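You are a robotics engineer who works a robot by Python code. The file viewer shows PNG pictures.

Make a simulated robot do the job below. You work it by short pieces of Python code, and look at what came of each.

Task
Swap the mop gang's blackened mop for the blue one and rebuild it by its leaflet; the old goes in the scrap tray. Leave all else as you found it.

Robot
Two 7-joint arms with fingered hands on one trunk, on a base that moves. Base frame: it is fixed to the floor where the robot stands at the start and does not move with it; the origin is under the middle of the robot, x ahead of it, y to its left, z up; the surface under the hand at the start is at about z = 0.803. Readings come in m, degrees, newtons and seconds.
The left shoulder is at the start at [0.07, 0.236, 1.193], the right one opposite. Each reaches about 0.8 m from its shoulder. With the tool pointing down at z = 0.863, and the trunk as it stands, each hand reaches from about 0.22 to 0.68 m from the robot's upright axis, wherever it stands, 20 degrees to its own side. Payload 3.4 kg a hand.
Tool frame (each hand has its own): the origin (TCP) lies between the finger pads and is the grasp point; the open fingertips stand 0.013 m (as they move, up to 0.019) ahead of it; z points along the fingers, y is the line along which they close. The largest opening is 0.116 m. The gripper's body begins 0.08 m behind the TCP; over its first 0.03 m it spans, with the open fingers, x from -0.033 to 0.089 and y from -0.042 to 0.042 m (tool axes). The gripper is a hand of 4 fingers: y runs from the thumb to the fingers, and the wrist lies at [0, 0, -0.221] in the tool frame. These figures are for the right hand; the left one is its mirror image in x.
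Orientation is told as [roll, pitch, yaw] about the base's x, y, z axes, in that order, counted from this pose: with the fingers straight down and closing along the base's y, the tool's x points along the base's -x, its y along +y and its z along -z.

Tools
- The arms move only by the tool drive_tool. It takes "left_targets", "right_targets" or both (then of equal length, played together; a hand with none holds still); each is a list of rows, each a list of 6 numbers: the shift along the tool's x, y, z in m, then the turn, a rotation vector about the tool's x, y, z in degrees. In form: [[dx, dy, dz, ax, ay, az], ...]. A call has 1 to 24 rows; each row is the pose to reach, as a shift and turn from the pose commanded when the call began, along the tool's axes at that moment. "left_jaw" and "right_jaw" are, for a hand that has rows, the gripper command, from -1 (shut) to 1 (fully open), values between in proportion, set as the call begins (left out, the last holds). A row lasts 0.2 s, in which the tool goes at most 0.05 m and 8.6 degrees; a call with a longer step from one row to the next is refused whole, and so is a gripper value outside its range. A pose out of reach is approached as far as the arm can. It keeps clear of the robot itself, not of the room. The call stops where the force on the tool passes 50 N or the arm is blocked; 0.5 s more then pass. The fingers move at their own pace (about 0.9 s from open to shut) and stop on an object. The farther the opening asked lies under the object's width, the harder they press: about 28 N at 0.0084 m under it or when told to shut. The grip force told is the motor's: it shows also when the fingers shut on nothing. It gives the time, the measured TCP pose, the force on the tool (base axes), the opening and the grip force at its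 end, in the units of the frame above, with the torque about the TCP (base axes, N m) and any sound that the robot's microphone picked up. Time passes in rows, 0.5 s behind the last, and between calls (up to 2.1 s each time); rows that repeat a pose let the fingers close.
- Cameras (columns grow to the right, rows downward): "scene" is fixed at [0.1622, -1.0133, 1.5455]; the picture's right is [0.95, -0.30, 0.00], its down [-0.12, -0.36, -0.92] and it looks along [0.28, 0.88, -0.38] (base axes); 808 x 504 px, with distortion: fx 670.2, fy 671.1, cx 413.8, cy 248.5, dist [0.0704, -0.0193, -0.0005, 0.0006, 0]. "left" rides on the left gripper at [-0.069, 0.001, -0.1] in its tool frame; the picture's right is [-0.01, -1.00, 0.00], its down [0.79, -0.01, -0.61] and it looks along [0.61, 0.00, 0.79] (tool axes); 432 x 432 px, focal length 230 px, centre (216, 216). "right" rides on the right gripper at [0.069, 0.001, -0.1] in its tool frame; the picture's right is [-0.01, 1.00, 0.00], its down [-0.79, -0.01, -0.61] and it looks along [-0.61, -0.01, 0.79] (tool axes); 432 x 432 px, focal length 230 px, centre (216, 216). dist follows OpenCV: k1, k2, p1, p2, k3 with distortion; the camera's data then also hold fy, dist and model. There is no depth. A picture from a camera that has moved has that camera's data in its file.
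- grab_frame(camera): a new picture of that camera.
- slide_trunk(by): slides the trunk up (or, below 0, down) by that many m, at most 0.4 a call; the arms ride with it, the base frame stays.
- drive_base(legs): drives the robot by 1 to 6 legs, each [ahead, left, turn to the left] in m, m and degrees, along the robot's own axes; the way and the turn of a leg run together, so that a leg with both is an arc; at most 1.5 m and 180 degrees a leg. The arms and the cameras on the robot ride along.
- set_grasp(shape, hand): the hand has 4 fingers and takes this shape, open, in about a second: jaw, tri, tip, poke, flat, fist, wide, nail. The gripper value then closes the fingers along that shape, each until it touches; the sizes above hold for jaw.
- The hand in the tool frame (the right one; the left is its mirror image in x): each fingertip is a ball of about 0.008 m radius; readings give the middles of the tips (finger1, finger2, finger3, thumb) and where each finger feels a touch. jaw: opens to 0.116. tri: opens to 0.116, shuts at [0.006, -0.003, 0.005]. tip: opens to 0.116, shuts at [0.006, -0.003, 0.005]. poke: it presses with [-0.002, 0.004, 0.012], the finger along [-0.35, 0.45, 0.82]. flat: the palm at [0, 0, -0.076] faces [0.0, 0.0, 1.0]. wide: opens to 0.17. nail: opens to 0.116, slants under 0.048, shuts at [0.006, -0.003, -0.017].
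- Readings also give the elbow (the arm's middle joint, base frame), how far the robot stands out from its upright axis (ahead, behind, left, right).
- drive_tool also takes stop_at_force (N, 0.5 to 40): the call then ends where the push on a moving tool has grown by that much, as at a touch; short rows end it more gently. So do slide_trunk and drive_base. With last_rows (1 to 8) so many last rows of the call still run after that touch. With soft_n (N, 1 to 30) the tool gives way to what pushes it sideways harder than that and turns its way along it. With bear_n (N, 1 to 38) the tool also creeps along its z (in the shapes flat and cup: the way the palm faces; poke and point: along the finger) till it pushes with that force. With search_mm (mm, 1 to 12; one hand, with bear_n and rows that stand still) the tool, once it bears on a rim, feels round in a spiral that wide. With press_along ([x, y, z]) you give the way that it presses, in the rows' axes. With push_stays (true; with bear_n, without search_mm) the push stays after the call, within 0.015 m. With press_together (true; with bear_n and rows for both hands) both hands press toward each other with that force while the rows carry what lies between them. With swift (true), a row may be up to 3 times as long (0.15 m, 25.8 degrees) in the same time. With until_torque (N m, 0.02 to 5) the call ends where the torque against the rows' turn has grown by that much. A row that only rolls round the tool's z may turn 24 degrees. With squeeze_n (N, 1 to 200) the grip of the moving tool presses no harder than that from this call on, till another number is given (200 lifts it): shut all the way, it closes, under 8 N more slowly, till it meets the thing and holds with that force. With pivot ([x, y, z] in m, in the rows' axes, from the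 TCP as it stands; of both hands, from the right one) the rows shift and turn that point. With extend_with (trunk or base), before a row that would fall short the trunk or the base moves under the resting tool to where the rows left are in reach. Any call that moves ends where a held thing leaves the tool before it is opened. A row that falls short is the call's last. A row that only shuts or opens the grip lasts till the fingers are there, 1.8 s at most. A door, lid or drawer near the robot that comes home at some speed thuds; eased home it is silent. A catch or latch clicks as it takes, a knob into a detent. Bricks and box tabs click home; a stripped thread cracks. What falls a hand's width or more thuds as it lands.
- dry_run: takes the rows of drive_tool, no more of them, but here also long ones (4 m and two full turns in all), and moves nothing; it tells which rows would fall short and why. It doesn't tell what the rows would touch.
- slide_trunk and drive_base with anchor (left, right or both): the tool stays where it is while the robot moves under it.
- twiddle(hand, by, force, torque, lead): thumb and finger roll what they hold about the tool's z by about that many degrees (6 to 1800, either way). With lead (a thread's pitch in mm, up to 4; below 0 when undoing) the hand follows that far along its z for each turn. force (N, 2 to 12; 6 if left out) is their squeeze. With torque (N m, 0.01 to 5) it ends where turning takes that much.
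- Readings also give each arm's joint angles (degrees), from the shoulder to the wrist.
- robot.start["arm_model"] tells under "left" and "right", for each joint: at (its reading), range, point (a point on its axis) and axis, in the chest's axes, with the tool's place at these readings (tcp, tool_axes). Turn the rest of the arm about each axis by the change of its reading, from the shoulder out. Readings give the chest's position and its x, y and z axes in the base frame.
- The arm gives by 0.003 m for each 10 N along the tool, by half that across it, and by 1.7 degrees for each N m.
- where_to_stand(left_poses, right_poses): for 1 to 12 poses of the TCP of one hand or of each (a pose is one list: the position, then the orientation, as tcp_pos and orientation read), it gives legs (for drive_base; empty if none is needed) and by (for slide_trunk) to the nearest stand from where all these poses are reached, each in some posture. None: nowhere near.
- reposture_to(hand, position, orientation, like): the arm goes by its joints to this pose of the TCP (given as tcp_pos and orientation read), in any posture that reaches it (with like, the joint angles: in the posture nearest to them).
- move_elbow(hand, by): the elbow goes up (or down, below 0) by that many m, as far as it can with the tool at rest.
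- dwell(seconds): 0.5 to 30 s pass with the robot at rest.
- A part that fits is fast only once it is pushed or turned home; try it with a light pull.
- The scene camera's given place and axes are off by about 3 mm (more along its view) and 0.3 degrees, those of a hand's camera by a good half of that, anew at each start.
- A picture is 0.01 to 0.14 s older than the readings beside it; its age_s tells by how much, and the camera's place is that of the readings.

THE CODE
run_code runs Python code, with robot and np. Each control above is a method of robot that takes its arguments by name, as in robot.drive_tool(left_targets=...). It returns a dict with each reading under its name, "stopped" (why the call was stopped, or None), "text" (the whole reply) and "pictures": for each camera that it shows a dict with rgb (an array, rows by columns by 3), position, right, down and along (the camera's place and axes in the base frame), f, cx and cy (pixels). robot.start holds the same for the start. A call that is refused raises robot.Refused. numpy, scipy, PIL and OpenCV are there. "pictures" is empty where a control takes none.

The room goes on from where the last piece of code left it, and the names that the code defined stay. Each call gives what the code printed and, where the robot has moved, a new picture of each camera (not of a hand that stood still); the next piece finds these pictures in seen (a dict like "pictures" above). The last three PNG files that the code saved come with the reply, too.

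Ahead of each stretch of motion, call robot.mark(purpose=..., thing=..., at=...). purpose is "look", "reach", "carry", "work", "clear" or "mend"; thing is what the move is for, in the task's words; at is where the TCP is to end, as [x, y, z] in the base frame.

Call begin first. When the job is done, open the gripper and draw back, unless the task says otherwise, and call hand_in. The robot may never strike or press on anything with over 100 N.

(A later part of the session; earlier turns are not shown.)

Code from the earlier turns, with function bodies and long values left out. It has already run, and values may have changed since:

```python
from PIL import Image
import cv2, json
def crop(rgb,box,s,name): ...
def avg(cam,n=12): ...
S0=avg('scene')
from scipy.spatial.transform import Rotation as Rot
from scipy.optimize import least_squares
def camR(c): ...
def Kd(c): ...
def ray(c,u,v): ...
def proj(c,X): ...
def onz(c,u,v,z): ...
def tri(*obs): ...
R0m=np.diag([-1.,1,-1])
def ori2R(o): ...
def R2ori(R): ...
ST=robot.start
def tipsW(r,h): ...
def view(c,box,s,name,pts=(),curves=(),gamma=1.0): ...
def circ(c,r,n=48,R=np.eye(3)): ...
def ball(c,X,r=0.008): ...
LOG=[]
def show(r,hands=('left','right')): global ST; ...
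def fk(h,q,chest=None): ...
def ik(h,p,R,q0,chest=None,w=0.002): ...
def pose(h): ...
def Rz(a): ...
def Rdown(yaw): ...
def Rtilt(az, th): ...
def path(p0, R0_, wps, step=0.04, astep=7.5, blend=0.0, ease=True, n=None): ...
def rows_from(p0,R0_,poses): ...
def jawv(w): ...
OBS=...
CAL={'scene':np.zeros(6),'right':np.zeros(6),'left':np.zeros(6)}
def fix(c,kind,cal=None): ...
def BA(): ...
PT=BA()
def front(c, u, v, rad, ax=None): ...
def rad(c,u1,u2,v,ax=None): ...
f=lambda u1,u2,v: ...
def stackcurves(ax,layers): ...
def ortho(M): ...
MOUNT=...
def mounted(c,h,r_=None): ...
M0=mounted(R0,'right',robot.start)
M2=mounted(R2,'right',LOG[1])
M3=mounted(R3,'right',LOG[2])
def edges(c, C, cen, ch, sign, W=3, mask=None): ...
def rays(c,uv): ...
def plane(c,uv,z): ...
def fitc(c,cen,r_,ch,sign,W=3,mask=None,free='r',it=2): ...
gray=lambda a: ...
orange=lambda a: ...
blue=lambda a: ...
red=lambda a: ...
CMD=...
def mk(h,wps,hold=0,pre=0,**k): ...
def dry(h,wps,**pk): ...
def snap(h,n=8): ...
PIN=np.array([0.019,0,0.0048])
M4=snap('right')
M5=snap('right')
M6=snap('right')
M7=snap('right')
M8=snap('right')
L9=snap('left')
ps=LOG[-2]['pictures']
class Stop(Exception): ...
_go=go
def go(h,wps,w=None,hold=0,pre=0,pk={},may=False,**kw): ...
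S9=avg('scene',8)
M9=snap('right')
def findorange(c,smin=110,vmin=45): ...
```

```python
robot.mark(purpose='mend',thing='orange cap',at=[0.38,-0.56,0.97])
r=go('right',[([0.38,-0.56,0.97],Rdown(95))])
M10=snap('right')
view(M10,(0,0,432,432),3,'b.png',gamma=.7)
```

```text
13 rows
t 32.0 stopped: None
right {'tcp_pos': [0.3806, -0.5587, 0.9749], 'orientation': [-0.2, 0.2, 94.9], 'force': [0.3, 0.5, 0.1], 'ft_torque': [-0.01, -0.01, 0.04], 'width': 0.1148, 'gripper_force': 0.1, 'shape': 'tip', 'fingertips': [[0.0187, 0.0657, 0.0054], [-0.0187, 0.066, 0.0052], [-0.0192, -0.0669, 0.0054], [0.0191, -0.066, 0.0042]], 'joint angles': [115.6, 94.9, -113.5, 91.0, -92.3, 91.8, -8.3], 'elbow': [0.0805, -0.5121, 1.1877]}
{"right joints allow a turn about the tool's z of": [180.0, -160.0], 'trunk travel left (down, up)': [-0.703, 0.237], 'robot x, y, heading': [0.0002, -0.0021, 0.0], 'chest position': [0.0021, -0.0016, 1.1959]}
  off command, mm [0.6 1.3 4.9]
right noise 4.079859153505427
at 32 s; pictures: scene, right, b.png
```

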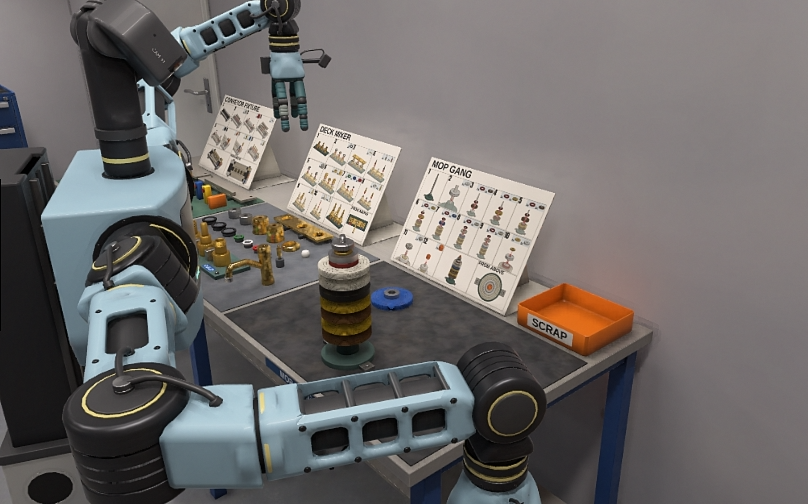

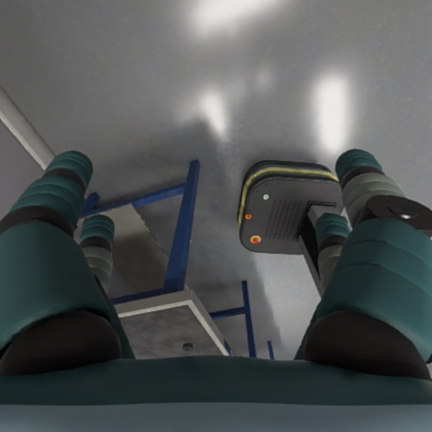

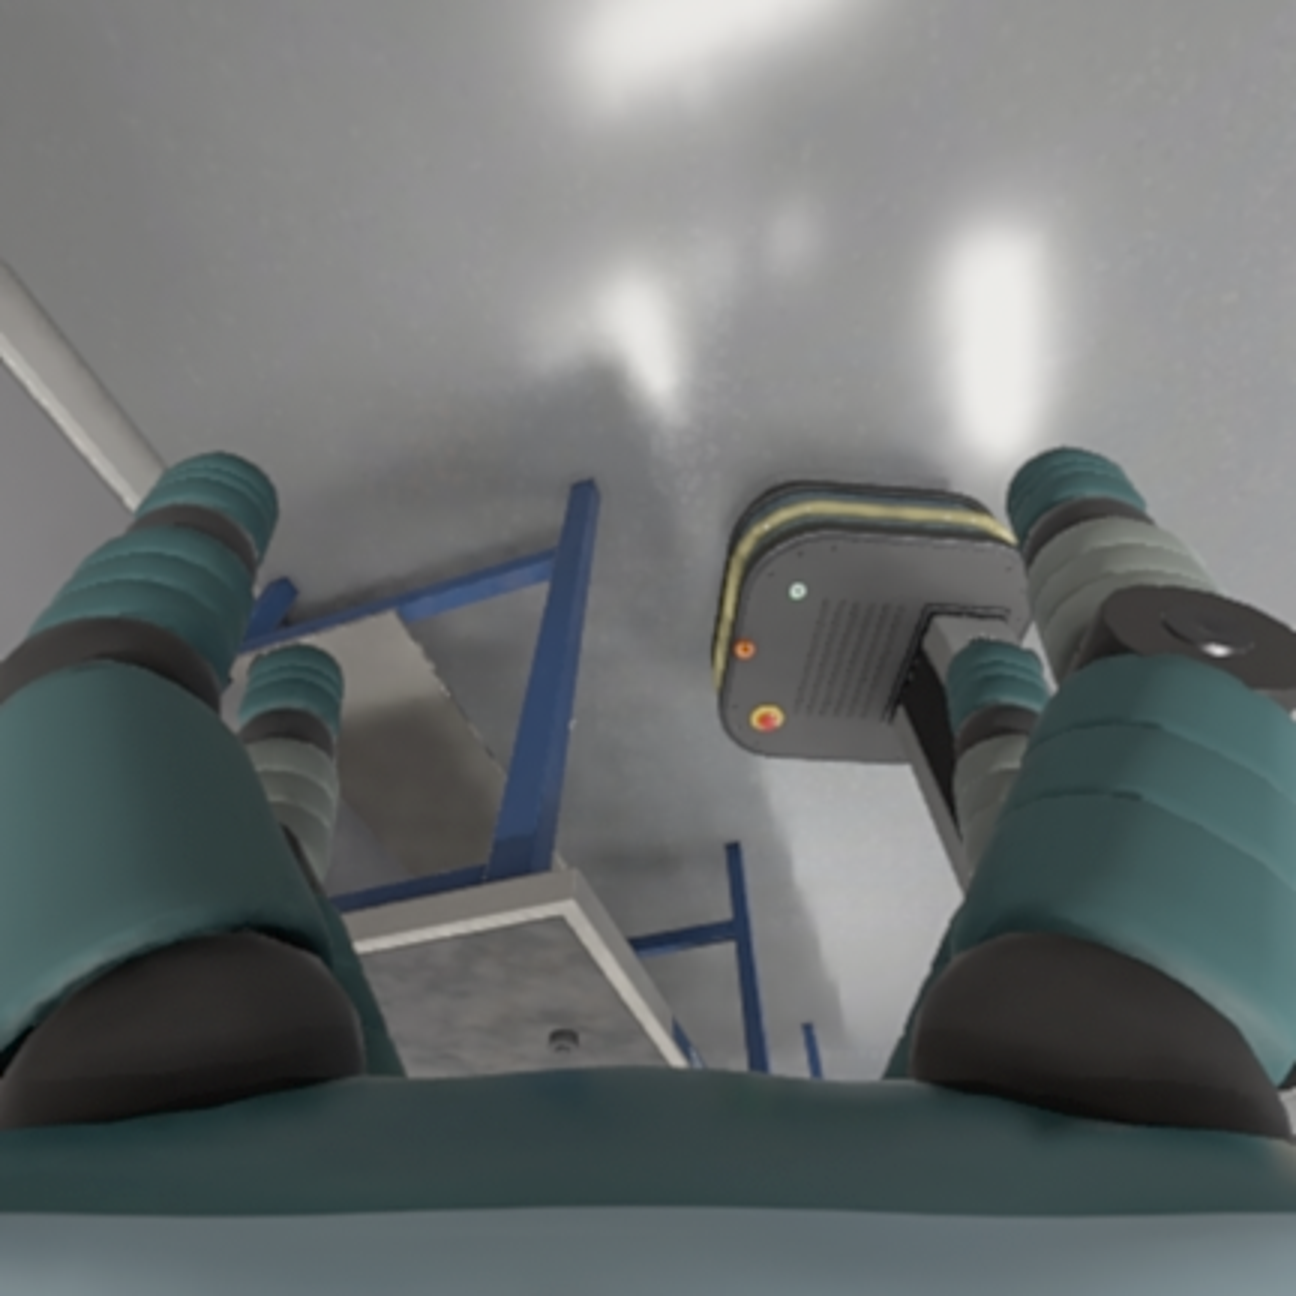

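```python
M10=snap('right',24)
view(M10,(228,150,348,262),10,'b.png',gamma=.7)
view(M10,(236,204,262,230),32,'a.png',gamma=.8)
for z in (0.0,0.1,0.15,0.2,0.25,0.3): print(z,onz(M10,248.2,216.5,z),onz(M10,255.5,239.5,z),onz(M10,266,197,z),onz(M10,241,216,z),onz(M10,280,176,z),onz(M10,280,253,z))
view(L9,(235,100,360,200),10,'c.png',gamma=.7)
```

```text
right noise 4.294446917579628
0.0 [0.1369 0.1753 0.    ] [0.0612 0.3535 0.    ] [0.0609 0.0336 0.    ] [0.1796 0.175  0.    ] [ 0.0154 -0.0988  0.    ] [-0.1237  0.4616  0.    ]
0.1 [0.16   0.1006 0.1   ] [0.0913 0.2623 0.1   ] [ 0.0911 -0.0278  0.1   ] [0.1987 0.1003 0.1   ] [ 0.0498 -0.1479  0.1   ] [-0.0764  0.3604  0.1   ]
0.15 [0.1715 0.0633 0.15  ] [0.1063 0.2167 0.15  ] [ 0.1061 -0.0586  0.15  ] [0.2082 0.063  0.15  ] [ 0.067  -0.1725  0.15  ] [-0.0527  0.3097  0.15  ]
0.2 [0.1831 0.026  0.2   ] [0.1214 0.1711 0.2   ] [ 0.1212 -0.0893  0.2   ] [0.2178 0.0257 0.2   ] [ 0.0842 -0.1971  0.2   ] [-0.0291  0.2591  0.2   ]
0.25 [ 0.1946 -0.0113  0.25  ] [0.1365 0.1255 0.25  ] [ 0.1363 -0.12    0.25  ] [ 0.2273 -0.0116  0.25  ] [ 0.1014 -0.2216  0.25  ] [-0.0054  0.2084  0.25  ]
0.3 [ 0.2062 -0.0487  0.3   ] [0.1515 0.0798 0.3   ] [ 0.1514 -0.1508  0.3   ] [ 0.2369 -0.0489  0.3   ] [ 0.1185 -0.2462  0.3   ] [0.0183 0.1578 0.3   ]
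at 32 s; pictures: b.png, a.png, c.png
```

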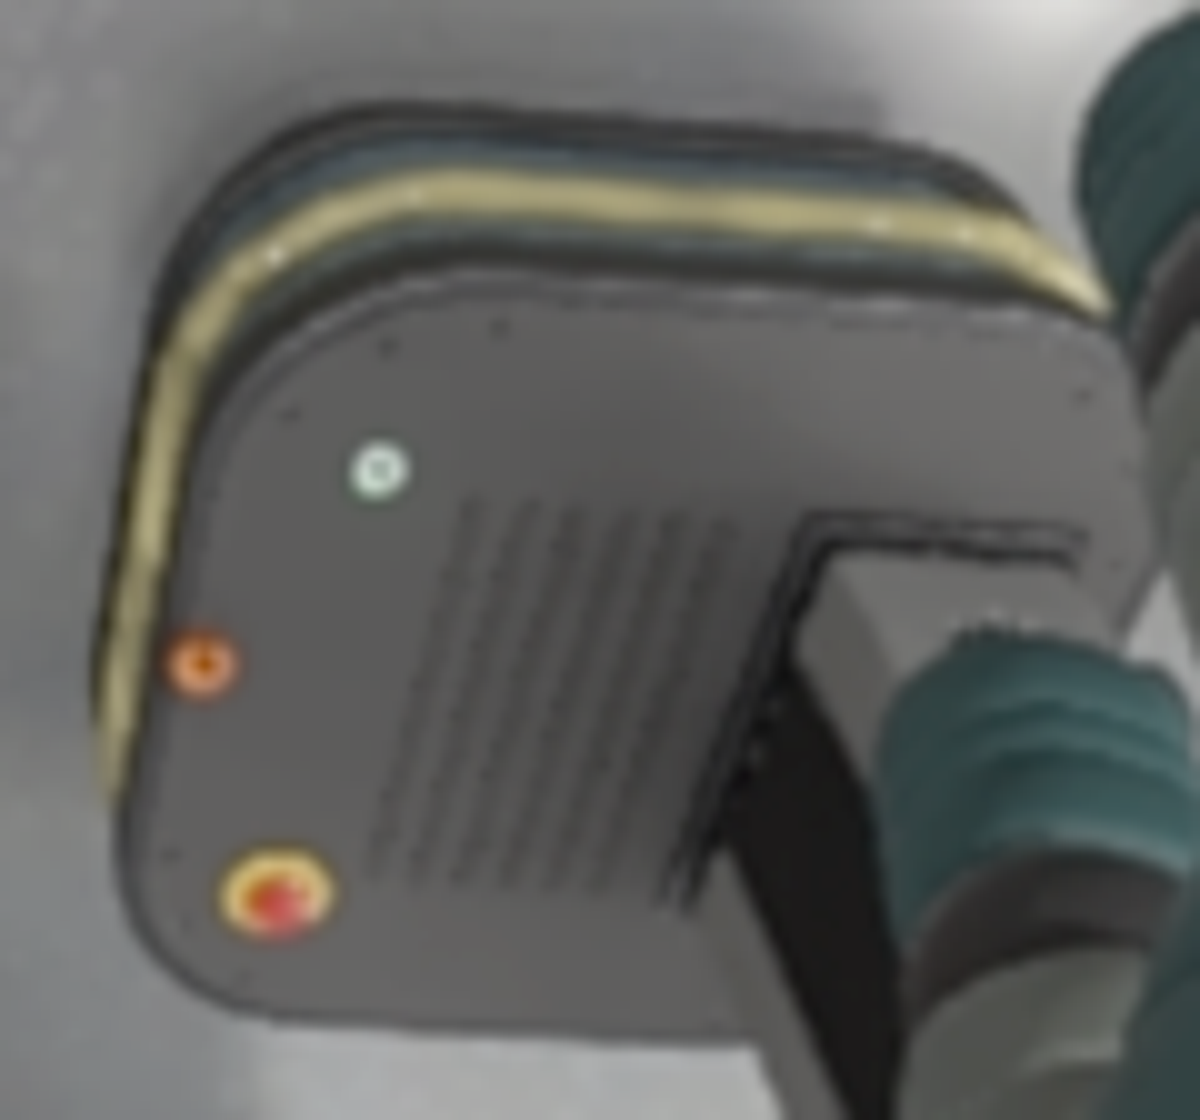

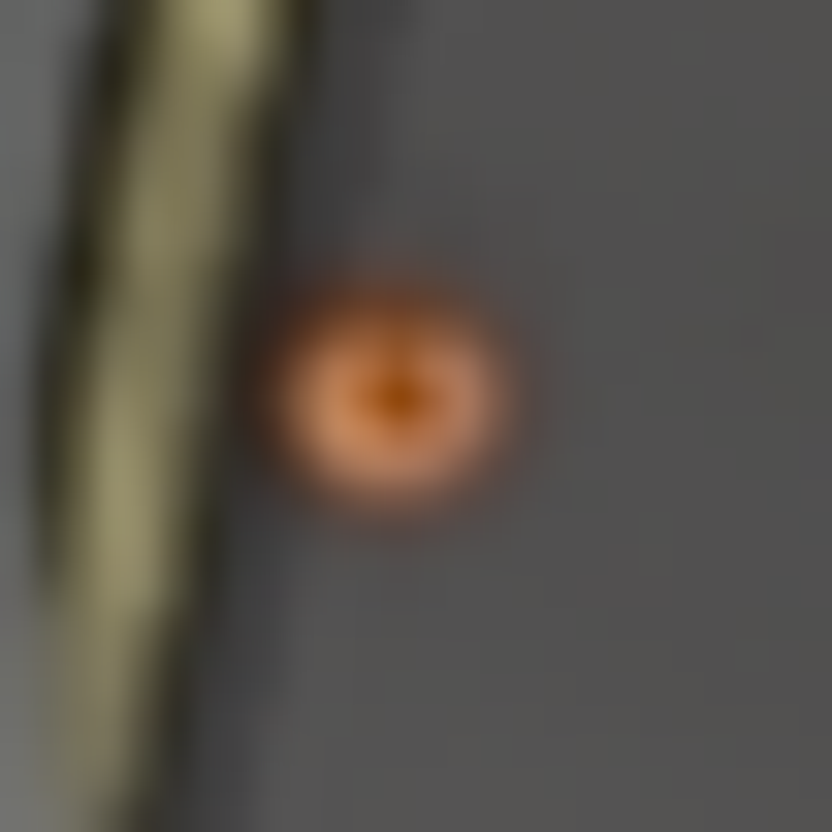

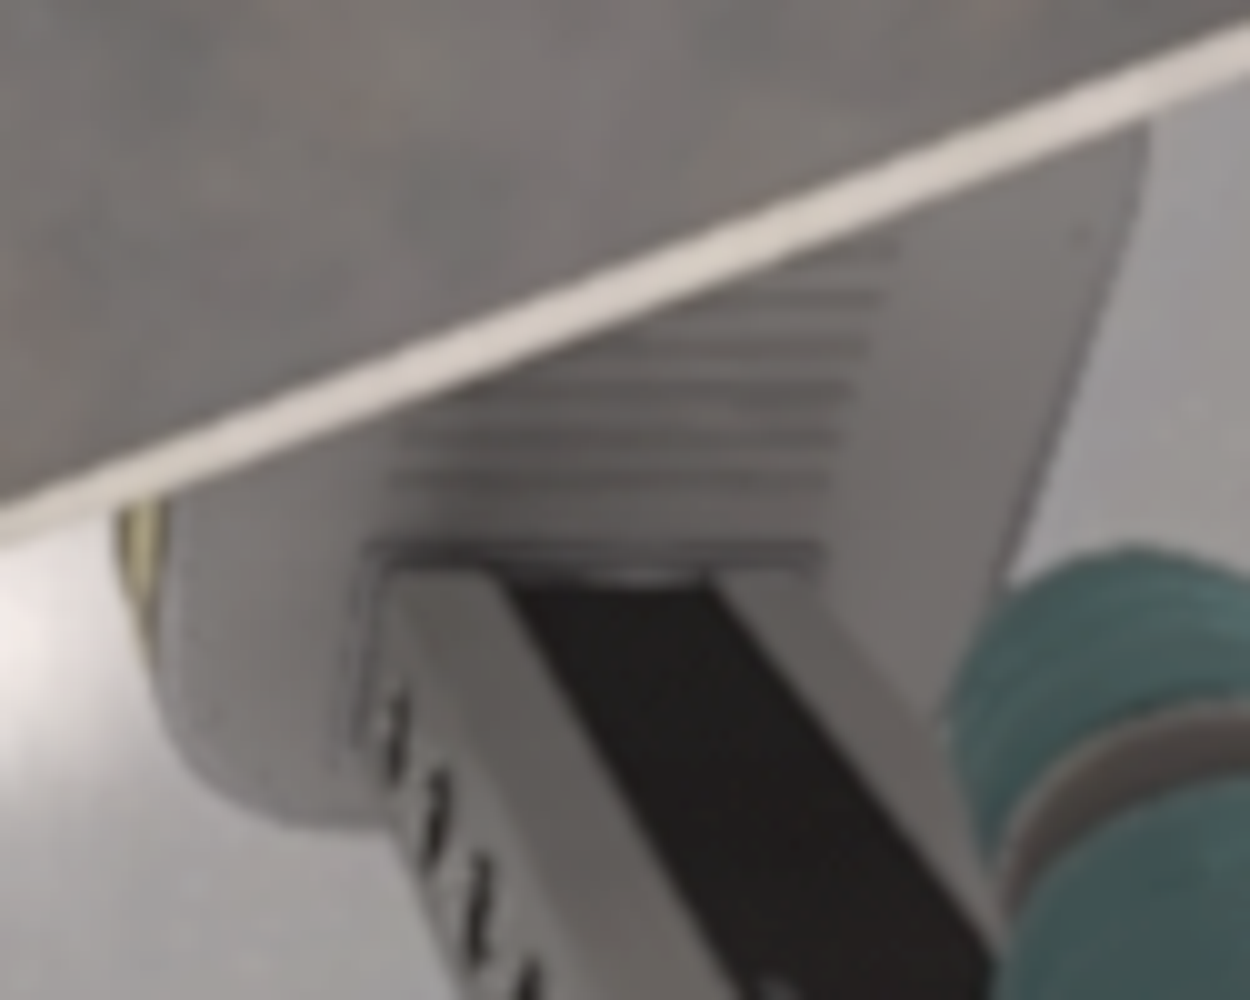

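```python
Y=cv2.cvtColor(M10['rgb'],cv2.COLOR_RGB2GRAY)
print(Y[211:223,243:254]);print(Y[192:202,261:271])
print((M10['rgb'][211:223,243:254,0].astype(int)-M10['rgb'][211:223,243:254,2]))
X=onz(M10,248.2,216.5,0.25);print((X-M10['position'])@M10['along'])
findorange(M10,70,35)
view(M10,(70,150,260,360),6,'b.png',gamma=.6)
```

```text
[[ 48  29  38  43  53  56  55  55  58  58  59]
 [ 38  28  35  42  52  54  54  55  57  57  58]
 [ 32  27  34  45  55  54  55  56  57  57  58]
 [ 28  29  45  70  80  72  79  74  59  55  58]
 [ 26  34  69 108 102  82 104 104  71  56  58]
 [ 27  41  85 122  98  69  92 112  78  56  58]
 [ 28  36  78 125 121 100 106 104  72  56  59]
 [ 31  34  57  97 114 113 103  80  60  57  59]
 [ 34  39  45  62  75  76  71  61  57  59  59]
 [ 37  43  49  56  57  57  58  59  59  60  60]
 [ 40  46  55  60  60  59  60  60  60  60  60]
 [ 42  47  58  61  60  60  60  61  61  61  60]]
[[ 62  62  62  62  61  60  61  62  62  61]
 [ 62  62  60  59  59  58  59  60  61  61]
 [ 62  60  61  83 111 109  88  64  59  61]
 [ 61  58  82 142 177 173 149  91  59  59]
 [ 60  59 112 173 147 148 175 119  63  59]
 [ 60  62 123 188 157 150 178 118  62  59]
 [ 60  59 103 173 186 165 135  83  58  60]
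 [ 61  59  69 103 119 105  77  59  59  61]
 [ 61  61  59  59  61  59  58  60  61  60]
 [ 61  61  61  60  61  61  61  61  61  60]]
[[ 17   7   4   5   7   7   6   3   2   2   1]
 [ 14   8  10  18  23  23  18  11   5   3   2]
 [ 12  13  25  43  54  53  44  30  14   5   2]
 [ 13  20  46  73  87  87  76  55  29  10   3]
 [ 14  31  66  99 112 109  99  76  43  16   5]
 [ 15  35  74 110 124 119 107  84  49  18   5]
 [ 12  29  66 102 117 113 100  74  41  15   4]
 [  8  18  44  73  89  87  74  50  26   9   3]
 [  4   8  21  38  49  49  39  25  12   4   1]
 [  2   2   6  13  18  19  14   8   4   2   1]
 [  2   0   1   4   4   5   4   3   2   1   1]
 [  1   0   1   1   1   2   1   1   1   2   1]]
1.0370025196272248
[248.  216.3] 57 [105.  65.  43.] [0.14 0.17 0.01]
[255.7 240.7] 31 [153.  93.  59.] [0.06 0.35 0.01]
at 32 s; pictures: b.png
```

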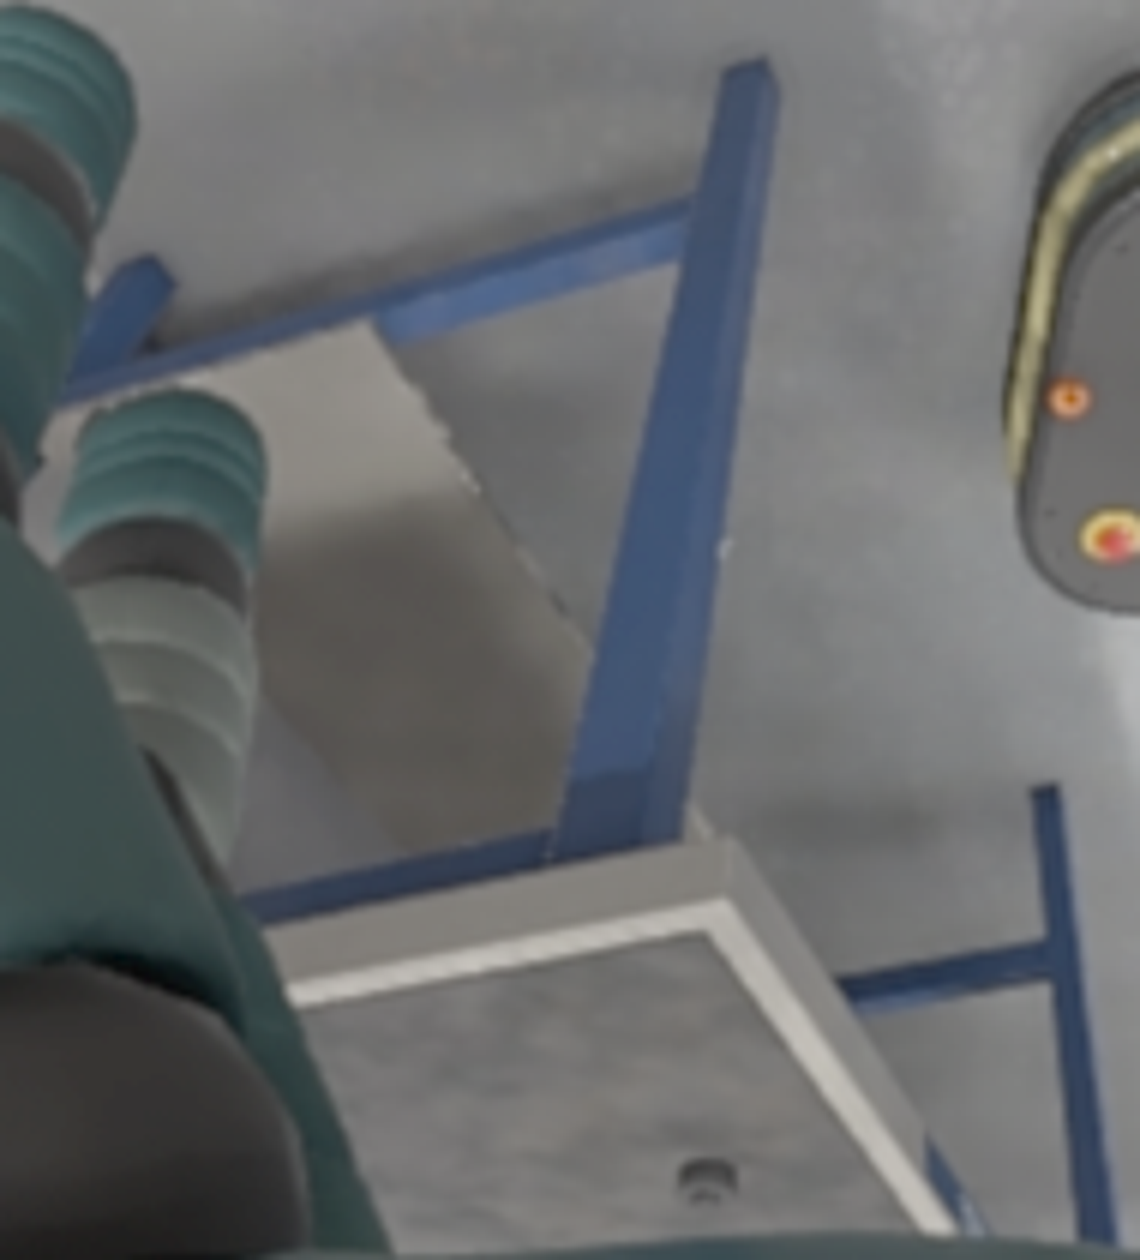

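```python
CB=np.array([0.192,-0.004,0.25])
def RtR(az,th):  # right hand: fingers point to azimuth az, th from the vertical; th>0 camera below
    return Rz(az)@Rot.from_euler('y',-th,degrees=True).as_matrix()@R0m
def dry1(h,p,R):
    p0,Q0=CMD[h]; r=robot.dry_run(**{h+'_targets':rows_from(p0,Q0,[(p,R)])}); return r['text']
for az,th in ((90,0),(150,0),(135,45),(150,70),(160,88),(110,45)):
    R=RtR(az,th); p=CB-R@PIN
    w=robot.where_to_stand(right_poses=[list(map(float,np.r_[p,R2ori(R)]))])
    print(az,th,p,w['text'][:300]); print('   ',dry1('right',p,R))
    for dz in (0.3,0.45):
        ch=(np.array(ST['chest position'])-[0,0,dz],np.eye(3)); q,e=ik('right',p,R,[60,40,-90,70,-90,40,0],ch); J=fk('right',q,ch)[2]; print('    ',dz,q.round(0),round(e,1),J[3],J[5])
```

```text
90 0 [0.192  0.015  0.2548] legs: [[-0.15, 0.075, 0.0]]
by: -0.4
    right hand would fall short: row 1 (row 1: the arm is stretched; short by 0.228 m and 1.0 degrees; no clear posture reaches the last pose from here; it does with the base -0.141 m ahead and 0.141 to the left and the trunk moved by -0.3; with extend_with the robot looks for a place from which the rows are in reach)
right fingertips at the last pose, as now bent (base frame): [[0.128, -0.006, 0.249], [0.128, 0.032, 0.249], [0.26, 0.031, 0.249], [0.26, -0.007, 0.25]]
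     0.3 [  24.    6. -101.   70. -154.   62.   89.] 0.0 [ 0.1765 -0.2401  0.6424] [0.192  0.0149 0.4762]
     0.45 [  35.   16. -100.  107. -148.   86.   99.] 0.0 [ 0.2215 -0.2851  0.5211] [0.192  0.0149 0.4762]
150 0 [0.1755 0.0055 0.2548] legs: [[-0.075, 0.15, 0.0]]
by: -0.3
    right hand would fall short: row 1 (row 1: the arm is stretched; short by 0.221 m and 13.0 degrees; no clear posture reaches the last pose from here; it does with the base -0.141 m ahead and 0.141 to the left and the trunk moved by -0.3; with extend_with the robot looks for a place from which the rows are in reach)
right fingertips at the last pose, as now bent (base frame): [[0.161, -0.063, 0.25], [0.128, -0.044, 0.25], [0.194, 0.07, 0.249], [0.227, 0.051, 0.25]]
     0.3 [  32.    5. -115.   73. -149.   58.   40.] 0.0 [ 0.2037 -0.2394  0.6557] [0.1756 0.0054 0.4762]
     0.45 [  47.   13. -113.  110. -141.   80.   50.] 0.0 [ 0.2617 -0.2769  0.5525] [0.1756 0.0054 0.4762]
135 45 [0.1849 0.0031 0.2668] legs: [[-0.075, 0.15, 0.0]]
by: -0.5
    right hand would fall short: row 1 (row 1: the arm is stretched; short by 0.279 m and 18.0 degrees; no clear posture reaches the last pose from here; it does with the base 0.0 m ahead and 0.2 to the left and the trunk moved by -0.3; with extend_with the robot looks for a place from which the rows are in reach)
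right fingertips at the last pose, as now bent (base frame): [[0.147, -0.053, 0.25], [0.128, -0.034, 0.276], [0.222, 0.059, 0.276], [0.241, 0.04, 0.25]]
     0.3 [ 27.  14. -94.  54. -78.  48. -26.] 0.0 [ 0.193  -0.2796  0.6533] [ 0.2955 -0.1077  0.4234]
     0.45 [  46.   34. -103.  100.  -86.   47.    7.] 0.0 [ 0.2398 -0.3679  0.572 ] [ 0.2955 -0.1077  0.4234]
150 70 [ 0.1903 -0.003   0.2695] legs: [[-0.075, 0.15, 0.0]]
by: -0.6
    right hand would fall short: row 1 (row 1: the arm is stretched; short by 0.366 m and 35.0 degrees; no clear posture reaches the last pose from here; with extend_with the robot looks for a place from which the rows are in reach)
right fingertips at the last pose, as now bent (base frame): [[0.161, -0.063, 0.25], [0.149, -0.057, 0.285], [0.216, 0.057, 0.285], [0.228, 0.05, 0.249]]
     0.3 [  31.   -6. -115.   11.  -37.   79.  -62.] 49.4 [ 0.1981 -0.1825  0.6595] [ 0.3406 -0.1192  0.3975]
     0.45 [ 36.  19. -89.  65. -62.  80. -32.] 0.0 [ 0.2281 -0.3032  0.5302] [ 0.3704 -0.1072  0.3452]
160 88 [ 0.1959 -0.0054  0.2692] legs: [[-0.075, 0.15, 0.0]]
by: -0.7
    right hand would fall short: row 1 (row 1: the arm is stretched; short by 0.427 m and 49.0 degrees; no clear posture reaches the last pose from here; with extend_with the robot looks for a place from which the rows are in reach)
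right fingertips at the last pose, as now bent (base frame): [[0.171, -0.068, 0.25], [0.17, -0.068, 0.288], [0.215, 0.056, 0.287], [0.218, 0.055, 0.249]]
     0.3 [  31.   -7. -109.   11.  -43.   93.  -64.] 114.7 [ 0.2008 -0.1811  0.6613] [ 0.3463 -0.1164  0.4013]
     0.45 [  39.  -10. -121.   11.  -27.  108.  -59.] 14.3 [ 0.2244 -0.1671  0.5303] [ 0.3959 -0.0869  0.2914]
110 45 [0.1886 0.0054 0.2668] legs: [[-0.15, 0.0, 0.0]]
by: -0.5
    right hand would fall short: row 1 (row 1: the arm is stretched; short by 0.26 m and 13.0 degrees; no clear posture reaches the last pose from here; with extend_with the robot looks for a place from which the rows are in reach)
right fingertips at the last pose, as now bent (base frame): [[0.132, -0.029, 0.249], [0.123, -0.003, 0.276], [0.247, 0.042, 0.276], [0.256, 0.015, 0.25]]
     0.3 [ 21.  25. -92.  67. -77.  28. -12.] 0.0 [ 0.1623 -0.3268  0.6521] [ 0.242  -0.1417  0.4234]
     0.45 [  35.   43.  -98.  110. -109.   31.   35.] 0.0 [ 0.1915 -0.4069  0.5649] [ 0.242  -0.1418  0.4233]
at 32 s; pictures: scene
```

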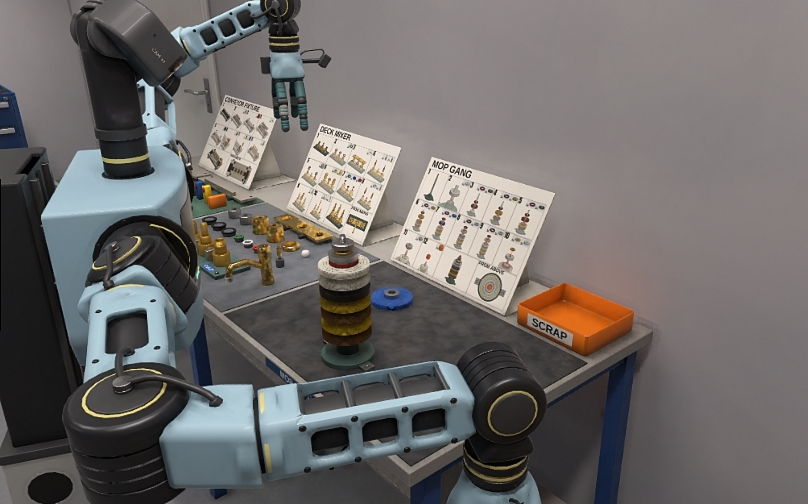

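```python
def wts(p,R,h='right'):
    w=robot.where_to_stand(**{h+'_poses':[list(map(float,np.r_[p,R2ori(R)]))]}); return w['text'].replace('\n',' ')
for az,th in ((90,0),(180,0),(160,45)):
  for z in (0.26,0.27,0.28,0.30,0.33,0.38):
    R=RtR(az,th); print(az,th,z,wts(np.r_[CB[:2],z]-R@PIN,R))
```

```text
90 0 0.26 legs: [] by: -0.4
90 0 0.27 legs: [] by: -0.4
90 0 0.28 legs: [] by: -0.4
90 0 0.3 legs: [] by: -0.3
90 0 0.33 legs: [] by: -0.3
90 0 0.38 legs: [] by: -0.3
180 0 0.26 legs: [] by: -0.4
180 0 0.27 legs: [] by: -0.4
180 0 0.28 legs: [] by: -0.3
180 0 0.3 legs: [] by: -0.3
180 0 0.33 legs: [] by: -0.3
180 0 0.38 legs: [] by: -0.2
160 45 0.26 legs: [] by: -0.5
160 45 0.27 legs: [] by: -0.5
160 45 0.28 legs: [] by: -0.4
160 45 0.3 legs: [] by: -0.4
160 45 0.33 legs: [] by: -0.4
160 45 0.38 legs: [] by: -0.3
at 32 s; pictures: scene
```

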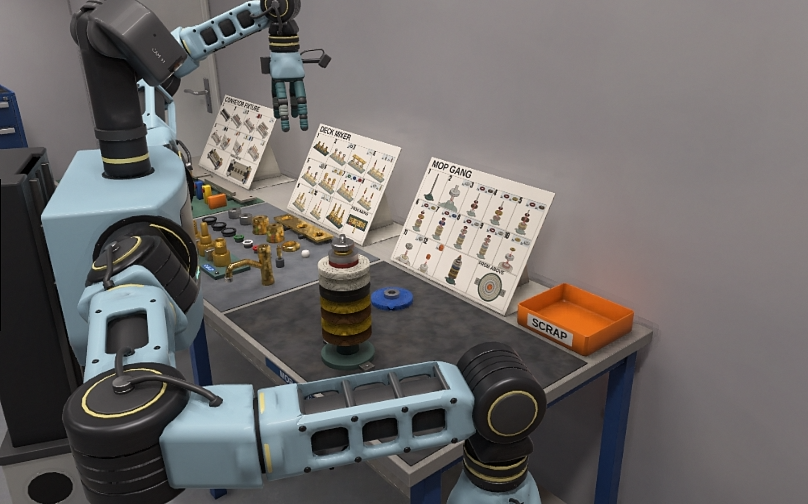

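```python
for az,th in ((180,0),(160,45),(170,65)):
    R=RtR(az,th); lo,hi=0.24,0.27
    for i in range(6):
        m=(lo+hi)/2
        if 'legs: []' in wts(np.r_[CB[:2],m]-R@PIN,R): hi=m
        else: lo=m
    print(az,th,hi,wts(np.r_[CB[:2],hi]-R@PIN,R))
R=RtR(180,0)
for x in (0.21,0.22,0.23,0.24,0.25,0.27): print(x,wts(np.r_[x,0,0.2]-RtR(0,0)@PIN,RtR(0,0)))
```

```text
180 0 0.25593750000000004 legs: [] by: -0.4
160 45 0.25593750000000004 legs: [] by: -0.5
170 65 0.25593750000000004 legs: [] by: -0.6
0.21 legs: [[-0.075, 0.0, 0.0]] by: -0.5
0.22 legs: [[-0.075, 0.0, 0.0]] by: -0.5
0.23 legs: [[-0.075, 0.0, 0.0]] by: -0.5
0.24 legs: [[-0.075, 0.0, 0.0]] by: -0.5
0.25 legs: [[-0.075, 0.0, 0.0]] by: -0.5
0.27 legs: [[-0.075, 0.0, 0.0]] by: -0.5
at 32 s; pictures: scene
```

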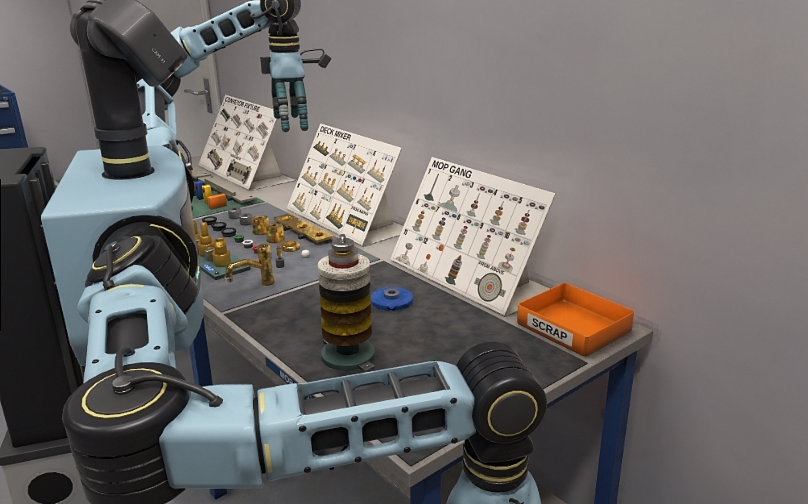

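```python
VIEWS={'M0':M0,'M2':M2,'M3':M3,'M4':M4,'M5':M5,'M6':M6,'M7':M7,'M8':M8,'M9':M9,'M10':M10}
for k,c in VIEWS.items():
    p,Q=c['tcp'];g=c['given']; dR=Rot.from_matrix(camR(g)@camR(c).T).as_rotvec()
    print(k,((g['position']-c['position'])*1000).round(1),(Q.T@(g['position']-c['position'])*1000).round(1),np.degrees(dR).round(2))
def tile(views,X,half,s,name,gamma=.7,curves=()):
    ims=[]
    for k,c in views.items():
        u,v=proj(c,X)[0]
        if not(5<u<427 and 5<v<427): continue
        hh=half[k] if isinstance(half,dict) else half
        box=(int(u)-hh,int(v)-hh,int(u)+hh,int(v)+hh); ss=max(1,int(s/(2*hh)))
        im=view(c,box,ss,None,pts=[X],curves=curves,gamma=gamma); im2=np.zeros((s,s,3),np.uint8); im2[:im.shape[0],:im.shape[1]]=im
        cv2.putText(im2,f'{k} {box[0]},{box[1]} x{ss}',(3,15),0,0.5,(255,255,0),1); ims.append(im2)
    while len(ims)%4: ims.append(np.zeros((s,s,3),np.uint8))
    Image.fromarray(np.vstack([np.hstack(ims[i:i+4]) for i in range(0,len(ims),4)])).save(name)
tile(VIEWS,PT['peg'],{k:(45 if k=='M8' else 15) for k in VIEWS},360,'a.png',gamma=.5)
tile(VIEWS,PT['dot'],15,360,'b.png',gamma=1)
```

```text
M0 [ 1.6 -1.3  0.4] [-1.6 -1.3 -0.4] [0.07 0.03 0.  ]
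M2 [ 1.1 -1.9  0.3] [-0.  -2.1 -0.3] [-0.01 -0.15 -0.02]
M3 [ 0.3 -2.2  0. ] [ 0.8 -2.1 -0. ] [-0.07  0.07  0.  ]
M4 [ 1.9 -2.1  2.3] [-0.6 -2.8 -2.3] [-0.06  0.09  0.13]
M5 [ 0.7 -1.3 -0.1] [ 0.1 -1.5  0.1] [-0.09  0.06  0.1 ]
M6 [1.1 0.6 1. ] [-1.2 -0.  -1. ] [-0.09  0.   -0.03]
M7 [ 2.5 -1.5  0.3] [-1.4 -2.6 -0.3] [-0.14  0.03  0.06]
M8 [ 2.5 -1.4  1. ] [-1.4 -2.5 -1. ] [-0.23  0.11 -0.04]
M9 [-0.4 -1.8  0.5] [ 0.7 -1.7 -0.5] [-0.05  0.05  0.06]
M10 [ 0.3 -1.6  1.7] [ 1.6 -0.1 -1.7] [-0.06  0.1  -0.11]
at 32 s; pictures: a.png, b.png
```

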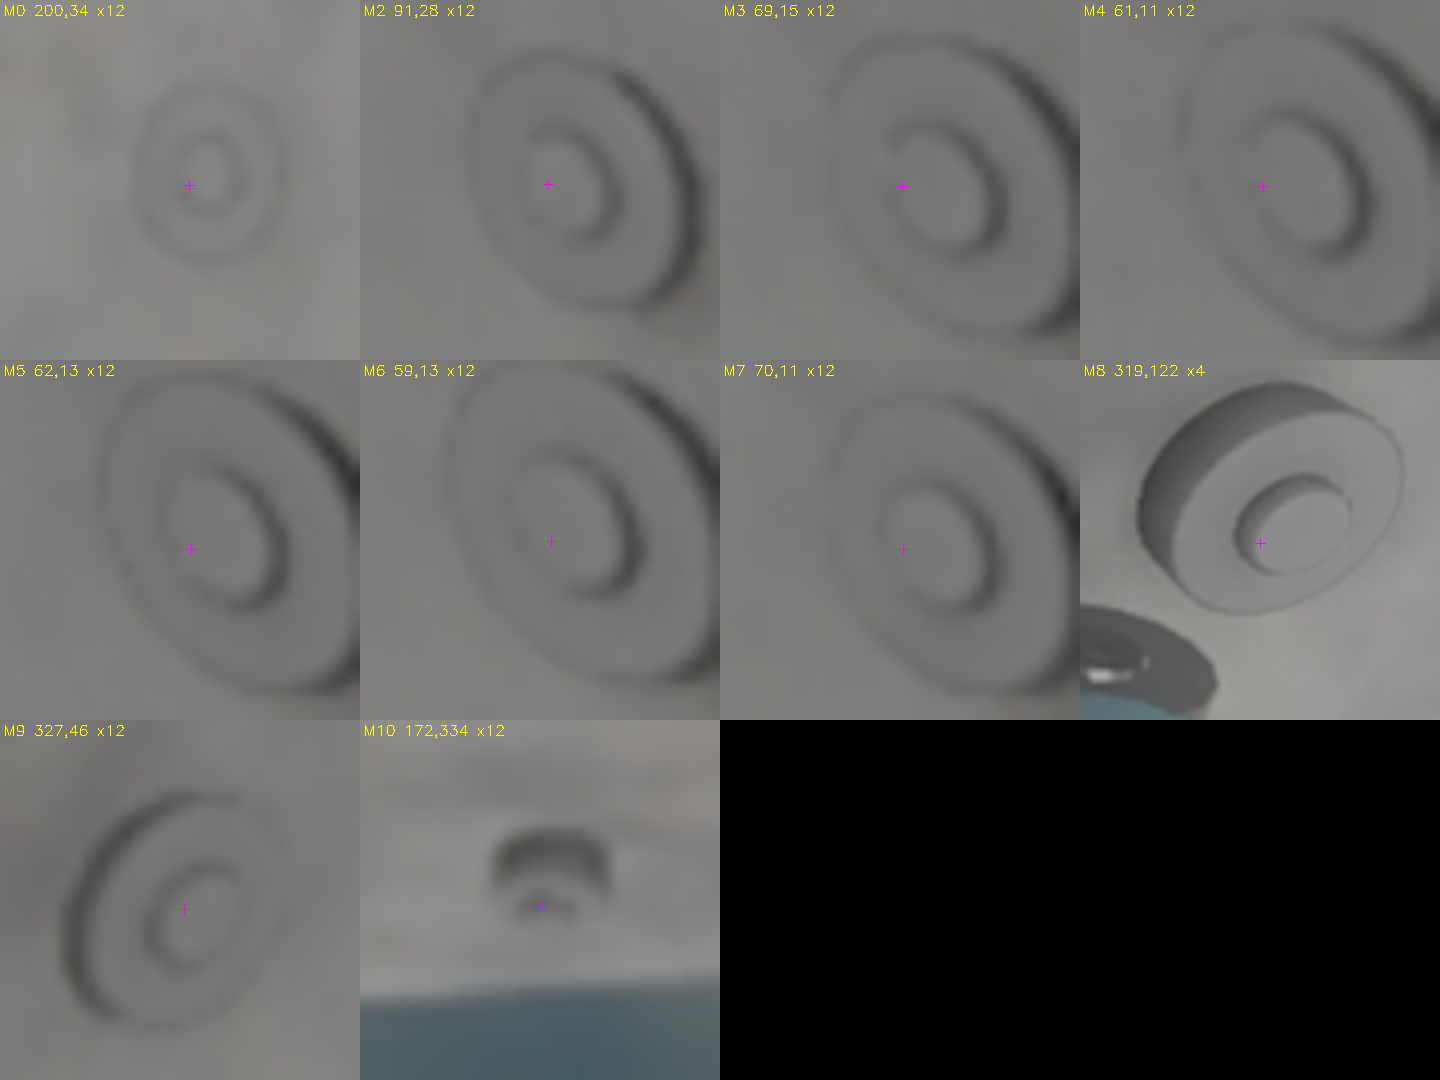

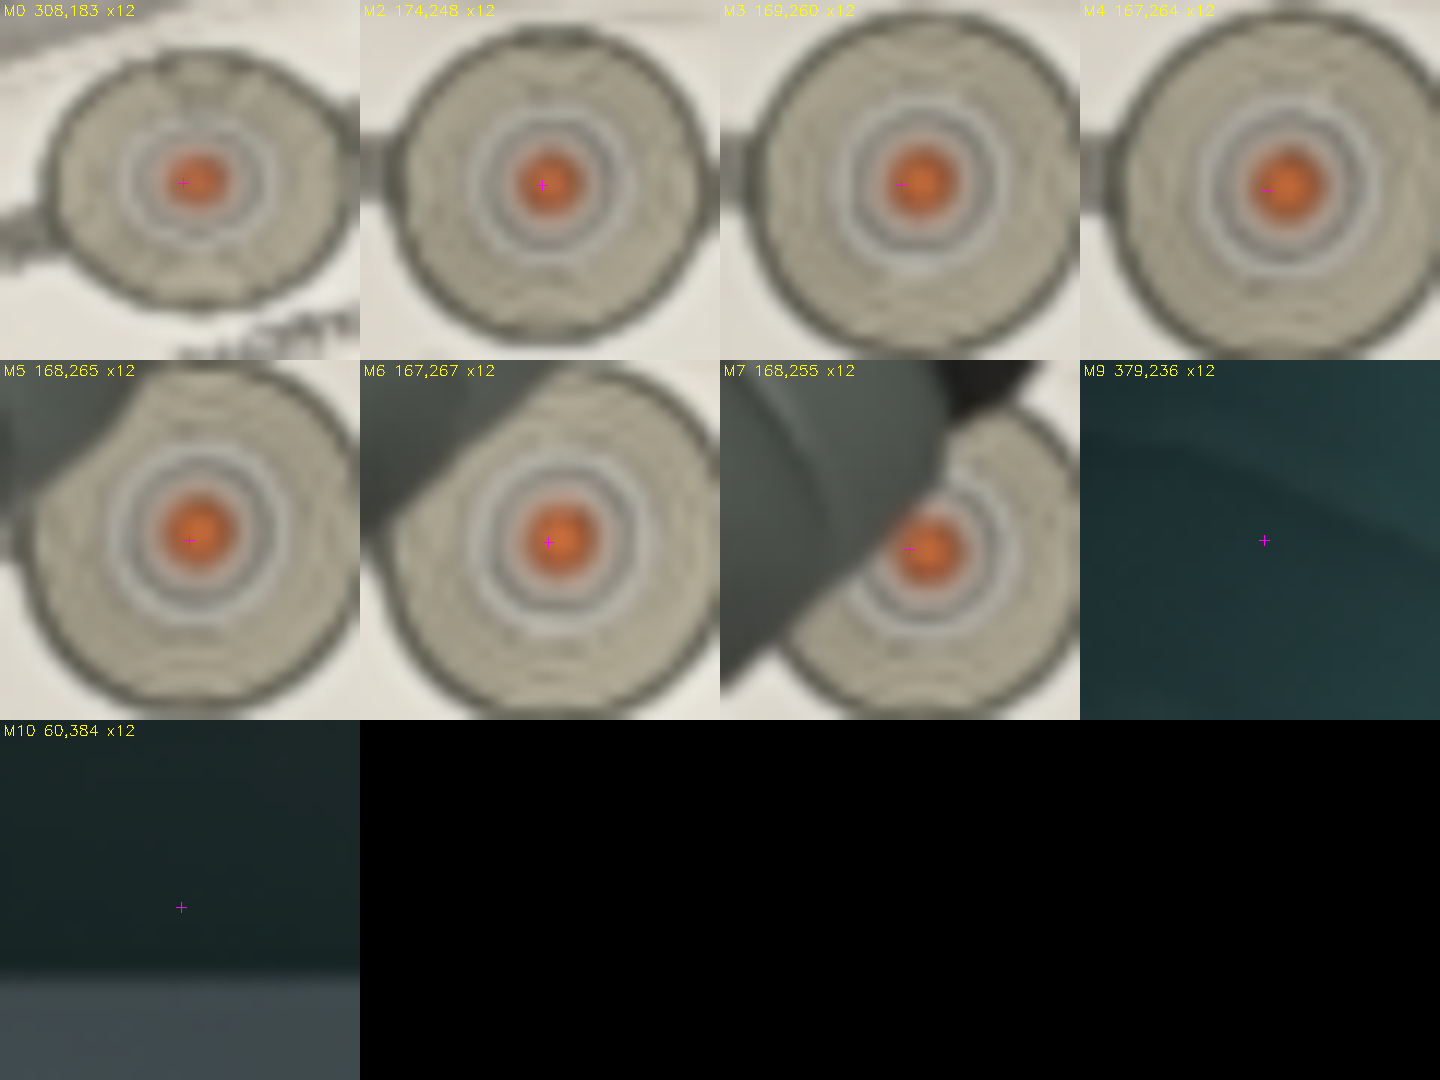

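```python
def centroid(c,u,v,ch,h=5,thr=0.5):
    for _ in range(2):
        u0,v0=int(u),int(v);a=ch(c['rgb'][v0-h:v0+h+1,u0-h:u0+h+1].astype(float)); a=np.clip(a-(a.min()+thr*(a.max()-a.min())),0,None)
        yy,xx=np.mgrid[v0-h:v0+h+1,u0-h:u0+h+1]+.5; u,v=(a*xx).sum()/a.sum(),(a*yy).sum()/a.sum()
    return u,v
O={'peg':{'M0':(200+210/12,34+172/12),'M2':(91+205/12,28+184/12),'M3':(69+215/12,15+187/12),'M4':(61+222/12,11+183/12),'M5':(62+218/12,13+173/12),'M6':(59+210/12,13+163/12),'M7':(70+210/12,11+185/12),'M8':(319+223/4,122+172/4),'M9':(327+205/12,46+195/12),'M10':(172+188/12,334+200/12)},
'cap':{'M0':(200+906/5,108/5),'M2':(160+555/9,45+995/9),'M3':(110+655/6,130+240/6),'M4':(126+542/6,90+517/6),'M5':(126+541/6,90+518/6),'M6':(126+533/6,90+562/6)},
'blue':{'M0':(345+510/14,80+484/14),'M2':(235+482/16,180+505/16),'M5':(126+856/6,90+798/6),'M6':(126+858/6,90+812/6),'M7':(126+843/6,60+932/6)},
'tab':{'M0':(200+363/5,243/5),'M2':(160+168/9,45+370/9),'M9':(1219/3,229/3)},
'matFR':{'M9':(696/3,122/3),'M10':(70+707/6,150+933/6)},
'dot':{k:centroid(VIEWS[k],*proj(VIEWS[k],PT['dot'])[0],orange) for k in ('M0','M2','M3','M4','M5','M6')}}
E={}
for k in ('M0','M2','M3','M4','M5','M6','M7'):
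    c=VIEWS[k]; cen,rr,n,e=fitc(c,[0.3839,0.1643,1.016],.05,gray,-1,W=4)
    pts=edges(c,circ(cen,rr,120),cen,gray,-1,2); d=np.linalg.norm(plane(c,pts,1.016)[:,:2]-cen[:2],axis=1)-rr
    E[k]=pts[abs(d)<0.0004]; print(k,cen,rr,len(E[k]))
SO={'cap':OBS['cap'][0][1:],'blue':OBS['blue'][0][1:],'tab':OBS['tab'][0][1:],'peg':OBS['peg'][0][1:],'dot':OBS['dot'][0][1:]}
def BA2(sf=0.002):
    ks=list(VIEWS);names=list(O);X0=[tri(*[(VIEWS[k],*uv) for k,uv in O[n].items()])[0] for n in names]
    def cams(x):
        out={}
        for i,k in enumerate(ks):
            c=fix(VIEWS[k],'m',{'m':x[:6]+x[13+6*i:19+6*i]}); c['f']=230.2*(1+x[6]); out[k]=c
        return out
    n0=13+6*len(ks)
    def f(x):
        cs=cams(x);sc=fix(S0,'s',{'s':x[7:13]})
        res=[x[:6]/np.r_[[.002]*3,[np.radians(.25)]*3],[x[6]/sf],x[7:13]/np.r_[.004,.004,.005,[np.radians(.3)]*3],(x[13:n0].reshape(-1,6)/np.r_[[.0004]*3,[np.radians(.08)]*3]).ravel()]
        for i,n in enumerate(names):
            X=x[n0+3*i:n0+3*i+3]
            for k,uv in O[n].items(): res.append((proj(cs[k],X)[0]-uv)/0.35)
            if n in SO: res.append((proj(sc,X)[0]-SO[n])/0.3)
        m=x[-4:]
        for k in E: res.append((np.linalg.norm(plane(cs[k],E[k],m[2])[:,:2]-m[:2],axis=1)-m[3])/0.0005)
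        return np.concatenate(res)
    s=least_squares(f,np.r_[np.zeros(n0),np.ravel(X0),0.3839,0.1643,1.016,.05],x_scale=0.001)
    sd=np.sqrt(np.diag(np.linalg.inv(s.jac.T@s.jac)));x=s.x
    print('cost',s.cost,'mount',x[:3]*1000,sd[:3]*1000,np.degrees(x[3:6]),'f',x[6],sd[6]);print('scene',x[7:10]*1000,np.degrees(x[10:13]))
    for i,n in enumerate(names): print(n,x[n0+3*i:n0+3*i+3],(sd[n0+3*i:n0+3*i+3]*1000).round(1))
    print('mop',x[-4:],sd[-4:]*1000); return x
xa=BA2();xb=BA2(0.03)
```

```text
M0 [0.3838 0.1645 1.016 ] 0.05068 71
M2 [0.3842 0.1629 1.016 ] 0.05007 106
M3 [0.3838 0.1643 1.016 ] 0.05 102
M4 [0.3834 0.164  1.016 ] 0.04989 103
M5 [0.3833 0.1628 1.016 ] 0.04977 99
M6 [0.3829 0.1624 1.016 ] 0.05012 90
M7 [0.3832 0.1641 1.016 ] 0.05023 87
cost 84.46900543180008 mount [0.9741 0.3549 0.7151] [1.0361 1.4104 1.616 ] [-0.1251  0.0483  0.0873] f -0.0024473240543298022 0.0016151443717921448
scene [-3.8429 -2.2787  0.8056] [0.3233 0.2576 0.0221]
peg [ 0.4077 -0.0098  0.8208] [1.1 0.9 2. ]
cap [0.383  0.1641 1.0818] [1.2 1.  2. ]
blue [0.5341 0.3692 0.8324] [1.7 1.6 2.8]
tab [0.409  0.1024 0.8163] [1.2 1.  2.2]
matFR [ 0.4096 -0.1861  0.8058] [1.1 1.1 2.3]
dot [0.751  0.2908 0.851 ] [1.9 1.3 2.6]
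mop [0.3837 0.1645 1.0138 0.0506] [1.1486 0.9079 1.9818 0.1271]
cost 82.34201228151069 mount [1.7202 0.7005 0.7124] [1.0979 1.4199 1.6162] [-0.1025  0.0774  0.1256] f -0.006966778386549497 0.002706715964067643
scene [-3.9696 -1.427   1.3993] [0.2441 0.2804 0.0467]
peg [ 0.4072 -0.0096  0.822 ] [1.1 0.9 2.1]
cap [0.3827 0.1647 1.0824] [1.2 1.  2. ]
blue [0.5334 0.3695 0.8338] [1.7 1.6 2.8]
tab [0.4085 0.1026 0.8176] [1.2 1.  2.3]
matFR [ 0.4091 -0.1859  0.8068] [1.1 1.1 2.4]
dot [0.7502 0.291  0.853 ] [2.  1.3 2.7]
mop [0.3833 0.165  1.0145 0.0506] [1.1602 0.9406 2.0109 0.1277]
at 32 s; pictures: none, as the robot has not moved
```

```python
print('leg',onz(M10,585/3,483/3,0))
# fold the fitted offset into the right mount
t_,M_=MOUNT['right']; MOUNT['right']=(t_+M_.T@xa[:3]*np.array([1,0.5,1]),Rot.from_rotvec(xa[3:6]).as_matrix()@M_); print(MOUNT['right'])
CAL['scene']=xa[7:13]
def slide(by,**k):
    z0=ST['chest position'][2]; r=robot.slide_trunk(by=by,**k); show(r)
    for h in CMD:
        if k.get('anchor') not in (h,'both'): CMD[h]=(CMD[h][0]+[0,0,by],CMD[h][1])
        print(h,'off',((pose(h)[0]-CMD[h][0])*1000).round(1))
    if r['stopped']: raise Stop(r['stopped'])
robot.mark(purpose='mend',thing='orange cap',at=[0.211,-0.004,0.33])
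slide(-0.35)
wp=[([0.26,-0.30,0.42],Rdown(140)),([0.211,-0.004,0.33],Rdown(180))]
dry('right',wp,blend=1.5)
```

```text
leg [ 0.4559 -0.147   0.    ]
(array([ 0.0683,  0.0016, -0.0996]), array([[-0.0079,  1.    ,  0.0011],
       [-0.7958, -0.0056, -0.6055],
       [-0.6055, -0.0057,  0.7958]]))
t 36.9 stopped: None
left {'tcp_pos': [0.3323, 0.3962, 0.8997], 'orientation': [0.0, 0.0, 0.2], 'force': [-0.4, 0.3, -0.1], 'ft_torque': [0.0, 0.0, -0.03], 'width': 0.116, 'gripper_force': 0.1, 'shape': 'jaw', 'fingertips': [[-0.0194, 0.0667, 0.0046], [0.0186, 0.066, 0.0043], [0.0192, -0.066, 0.0047], [-0.0192, -0.0665, 0.005]], 'joint angles': [11.7, 118.0, 20.4, 101.2, -53.5, 113.1, -68.7], 'elbow': [0.0671, 0.4719, 0.9897]}
right {'tcp_pos': [0.3807, -0.5579, 0.6262], 'orientation': [-0.2, 0.2, 94.9], 'force': [-0.2, -0.1, -0.4], 'ft_torque': [0.01, 0.0, 0.02], 'width': 0.1148, 'gripper_force': 0.0, 'shape': 'tip', 'fingertips': [[0.0187, 0.0657, 0.0054], [-0.0187, 0.066, 0.0052], [-0.0192, -0.0669, 0.0054], [0.0191, -0.066, 0.0042]], 'joint angles': [115.5, 94.8, -113.2, 91.1, -92.2, 91.9, -8.1], 'elbow': [0.0772, -0.5096, 0.8403]}
{'trunk travel left (down, up)': [-0.353, 0.587], 'robot x, y, heading': [0.0002, -0.0021, 0.0], 'chest position': [0.0011, 0.0003, 0.8462]}
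right off [0.7 2.1 6.2]
left off [-0.3 -1.2  2.2]
every row is in reach
right fingertips at the last pose, as now bent (base frame): [[0.233, -0.07, 0.327], [0.195, -0.07, 0.327], [0.196, 0.062, 0.326], [0.234, 0.062, 0.327]]
at 37 s; pictures: scene, right, left
```

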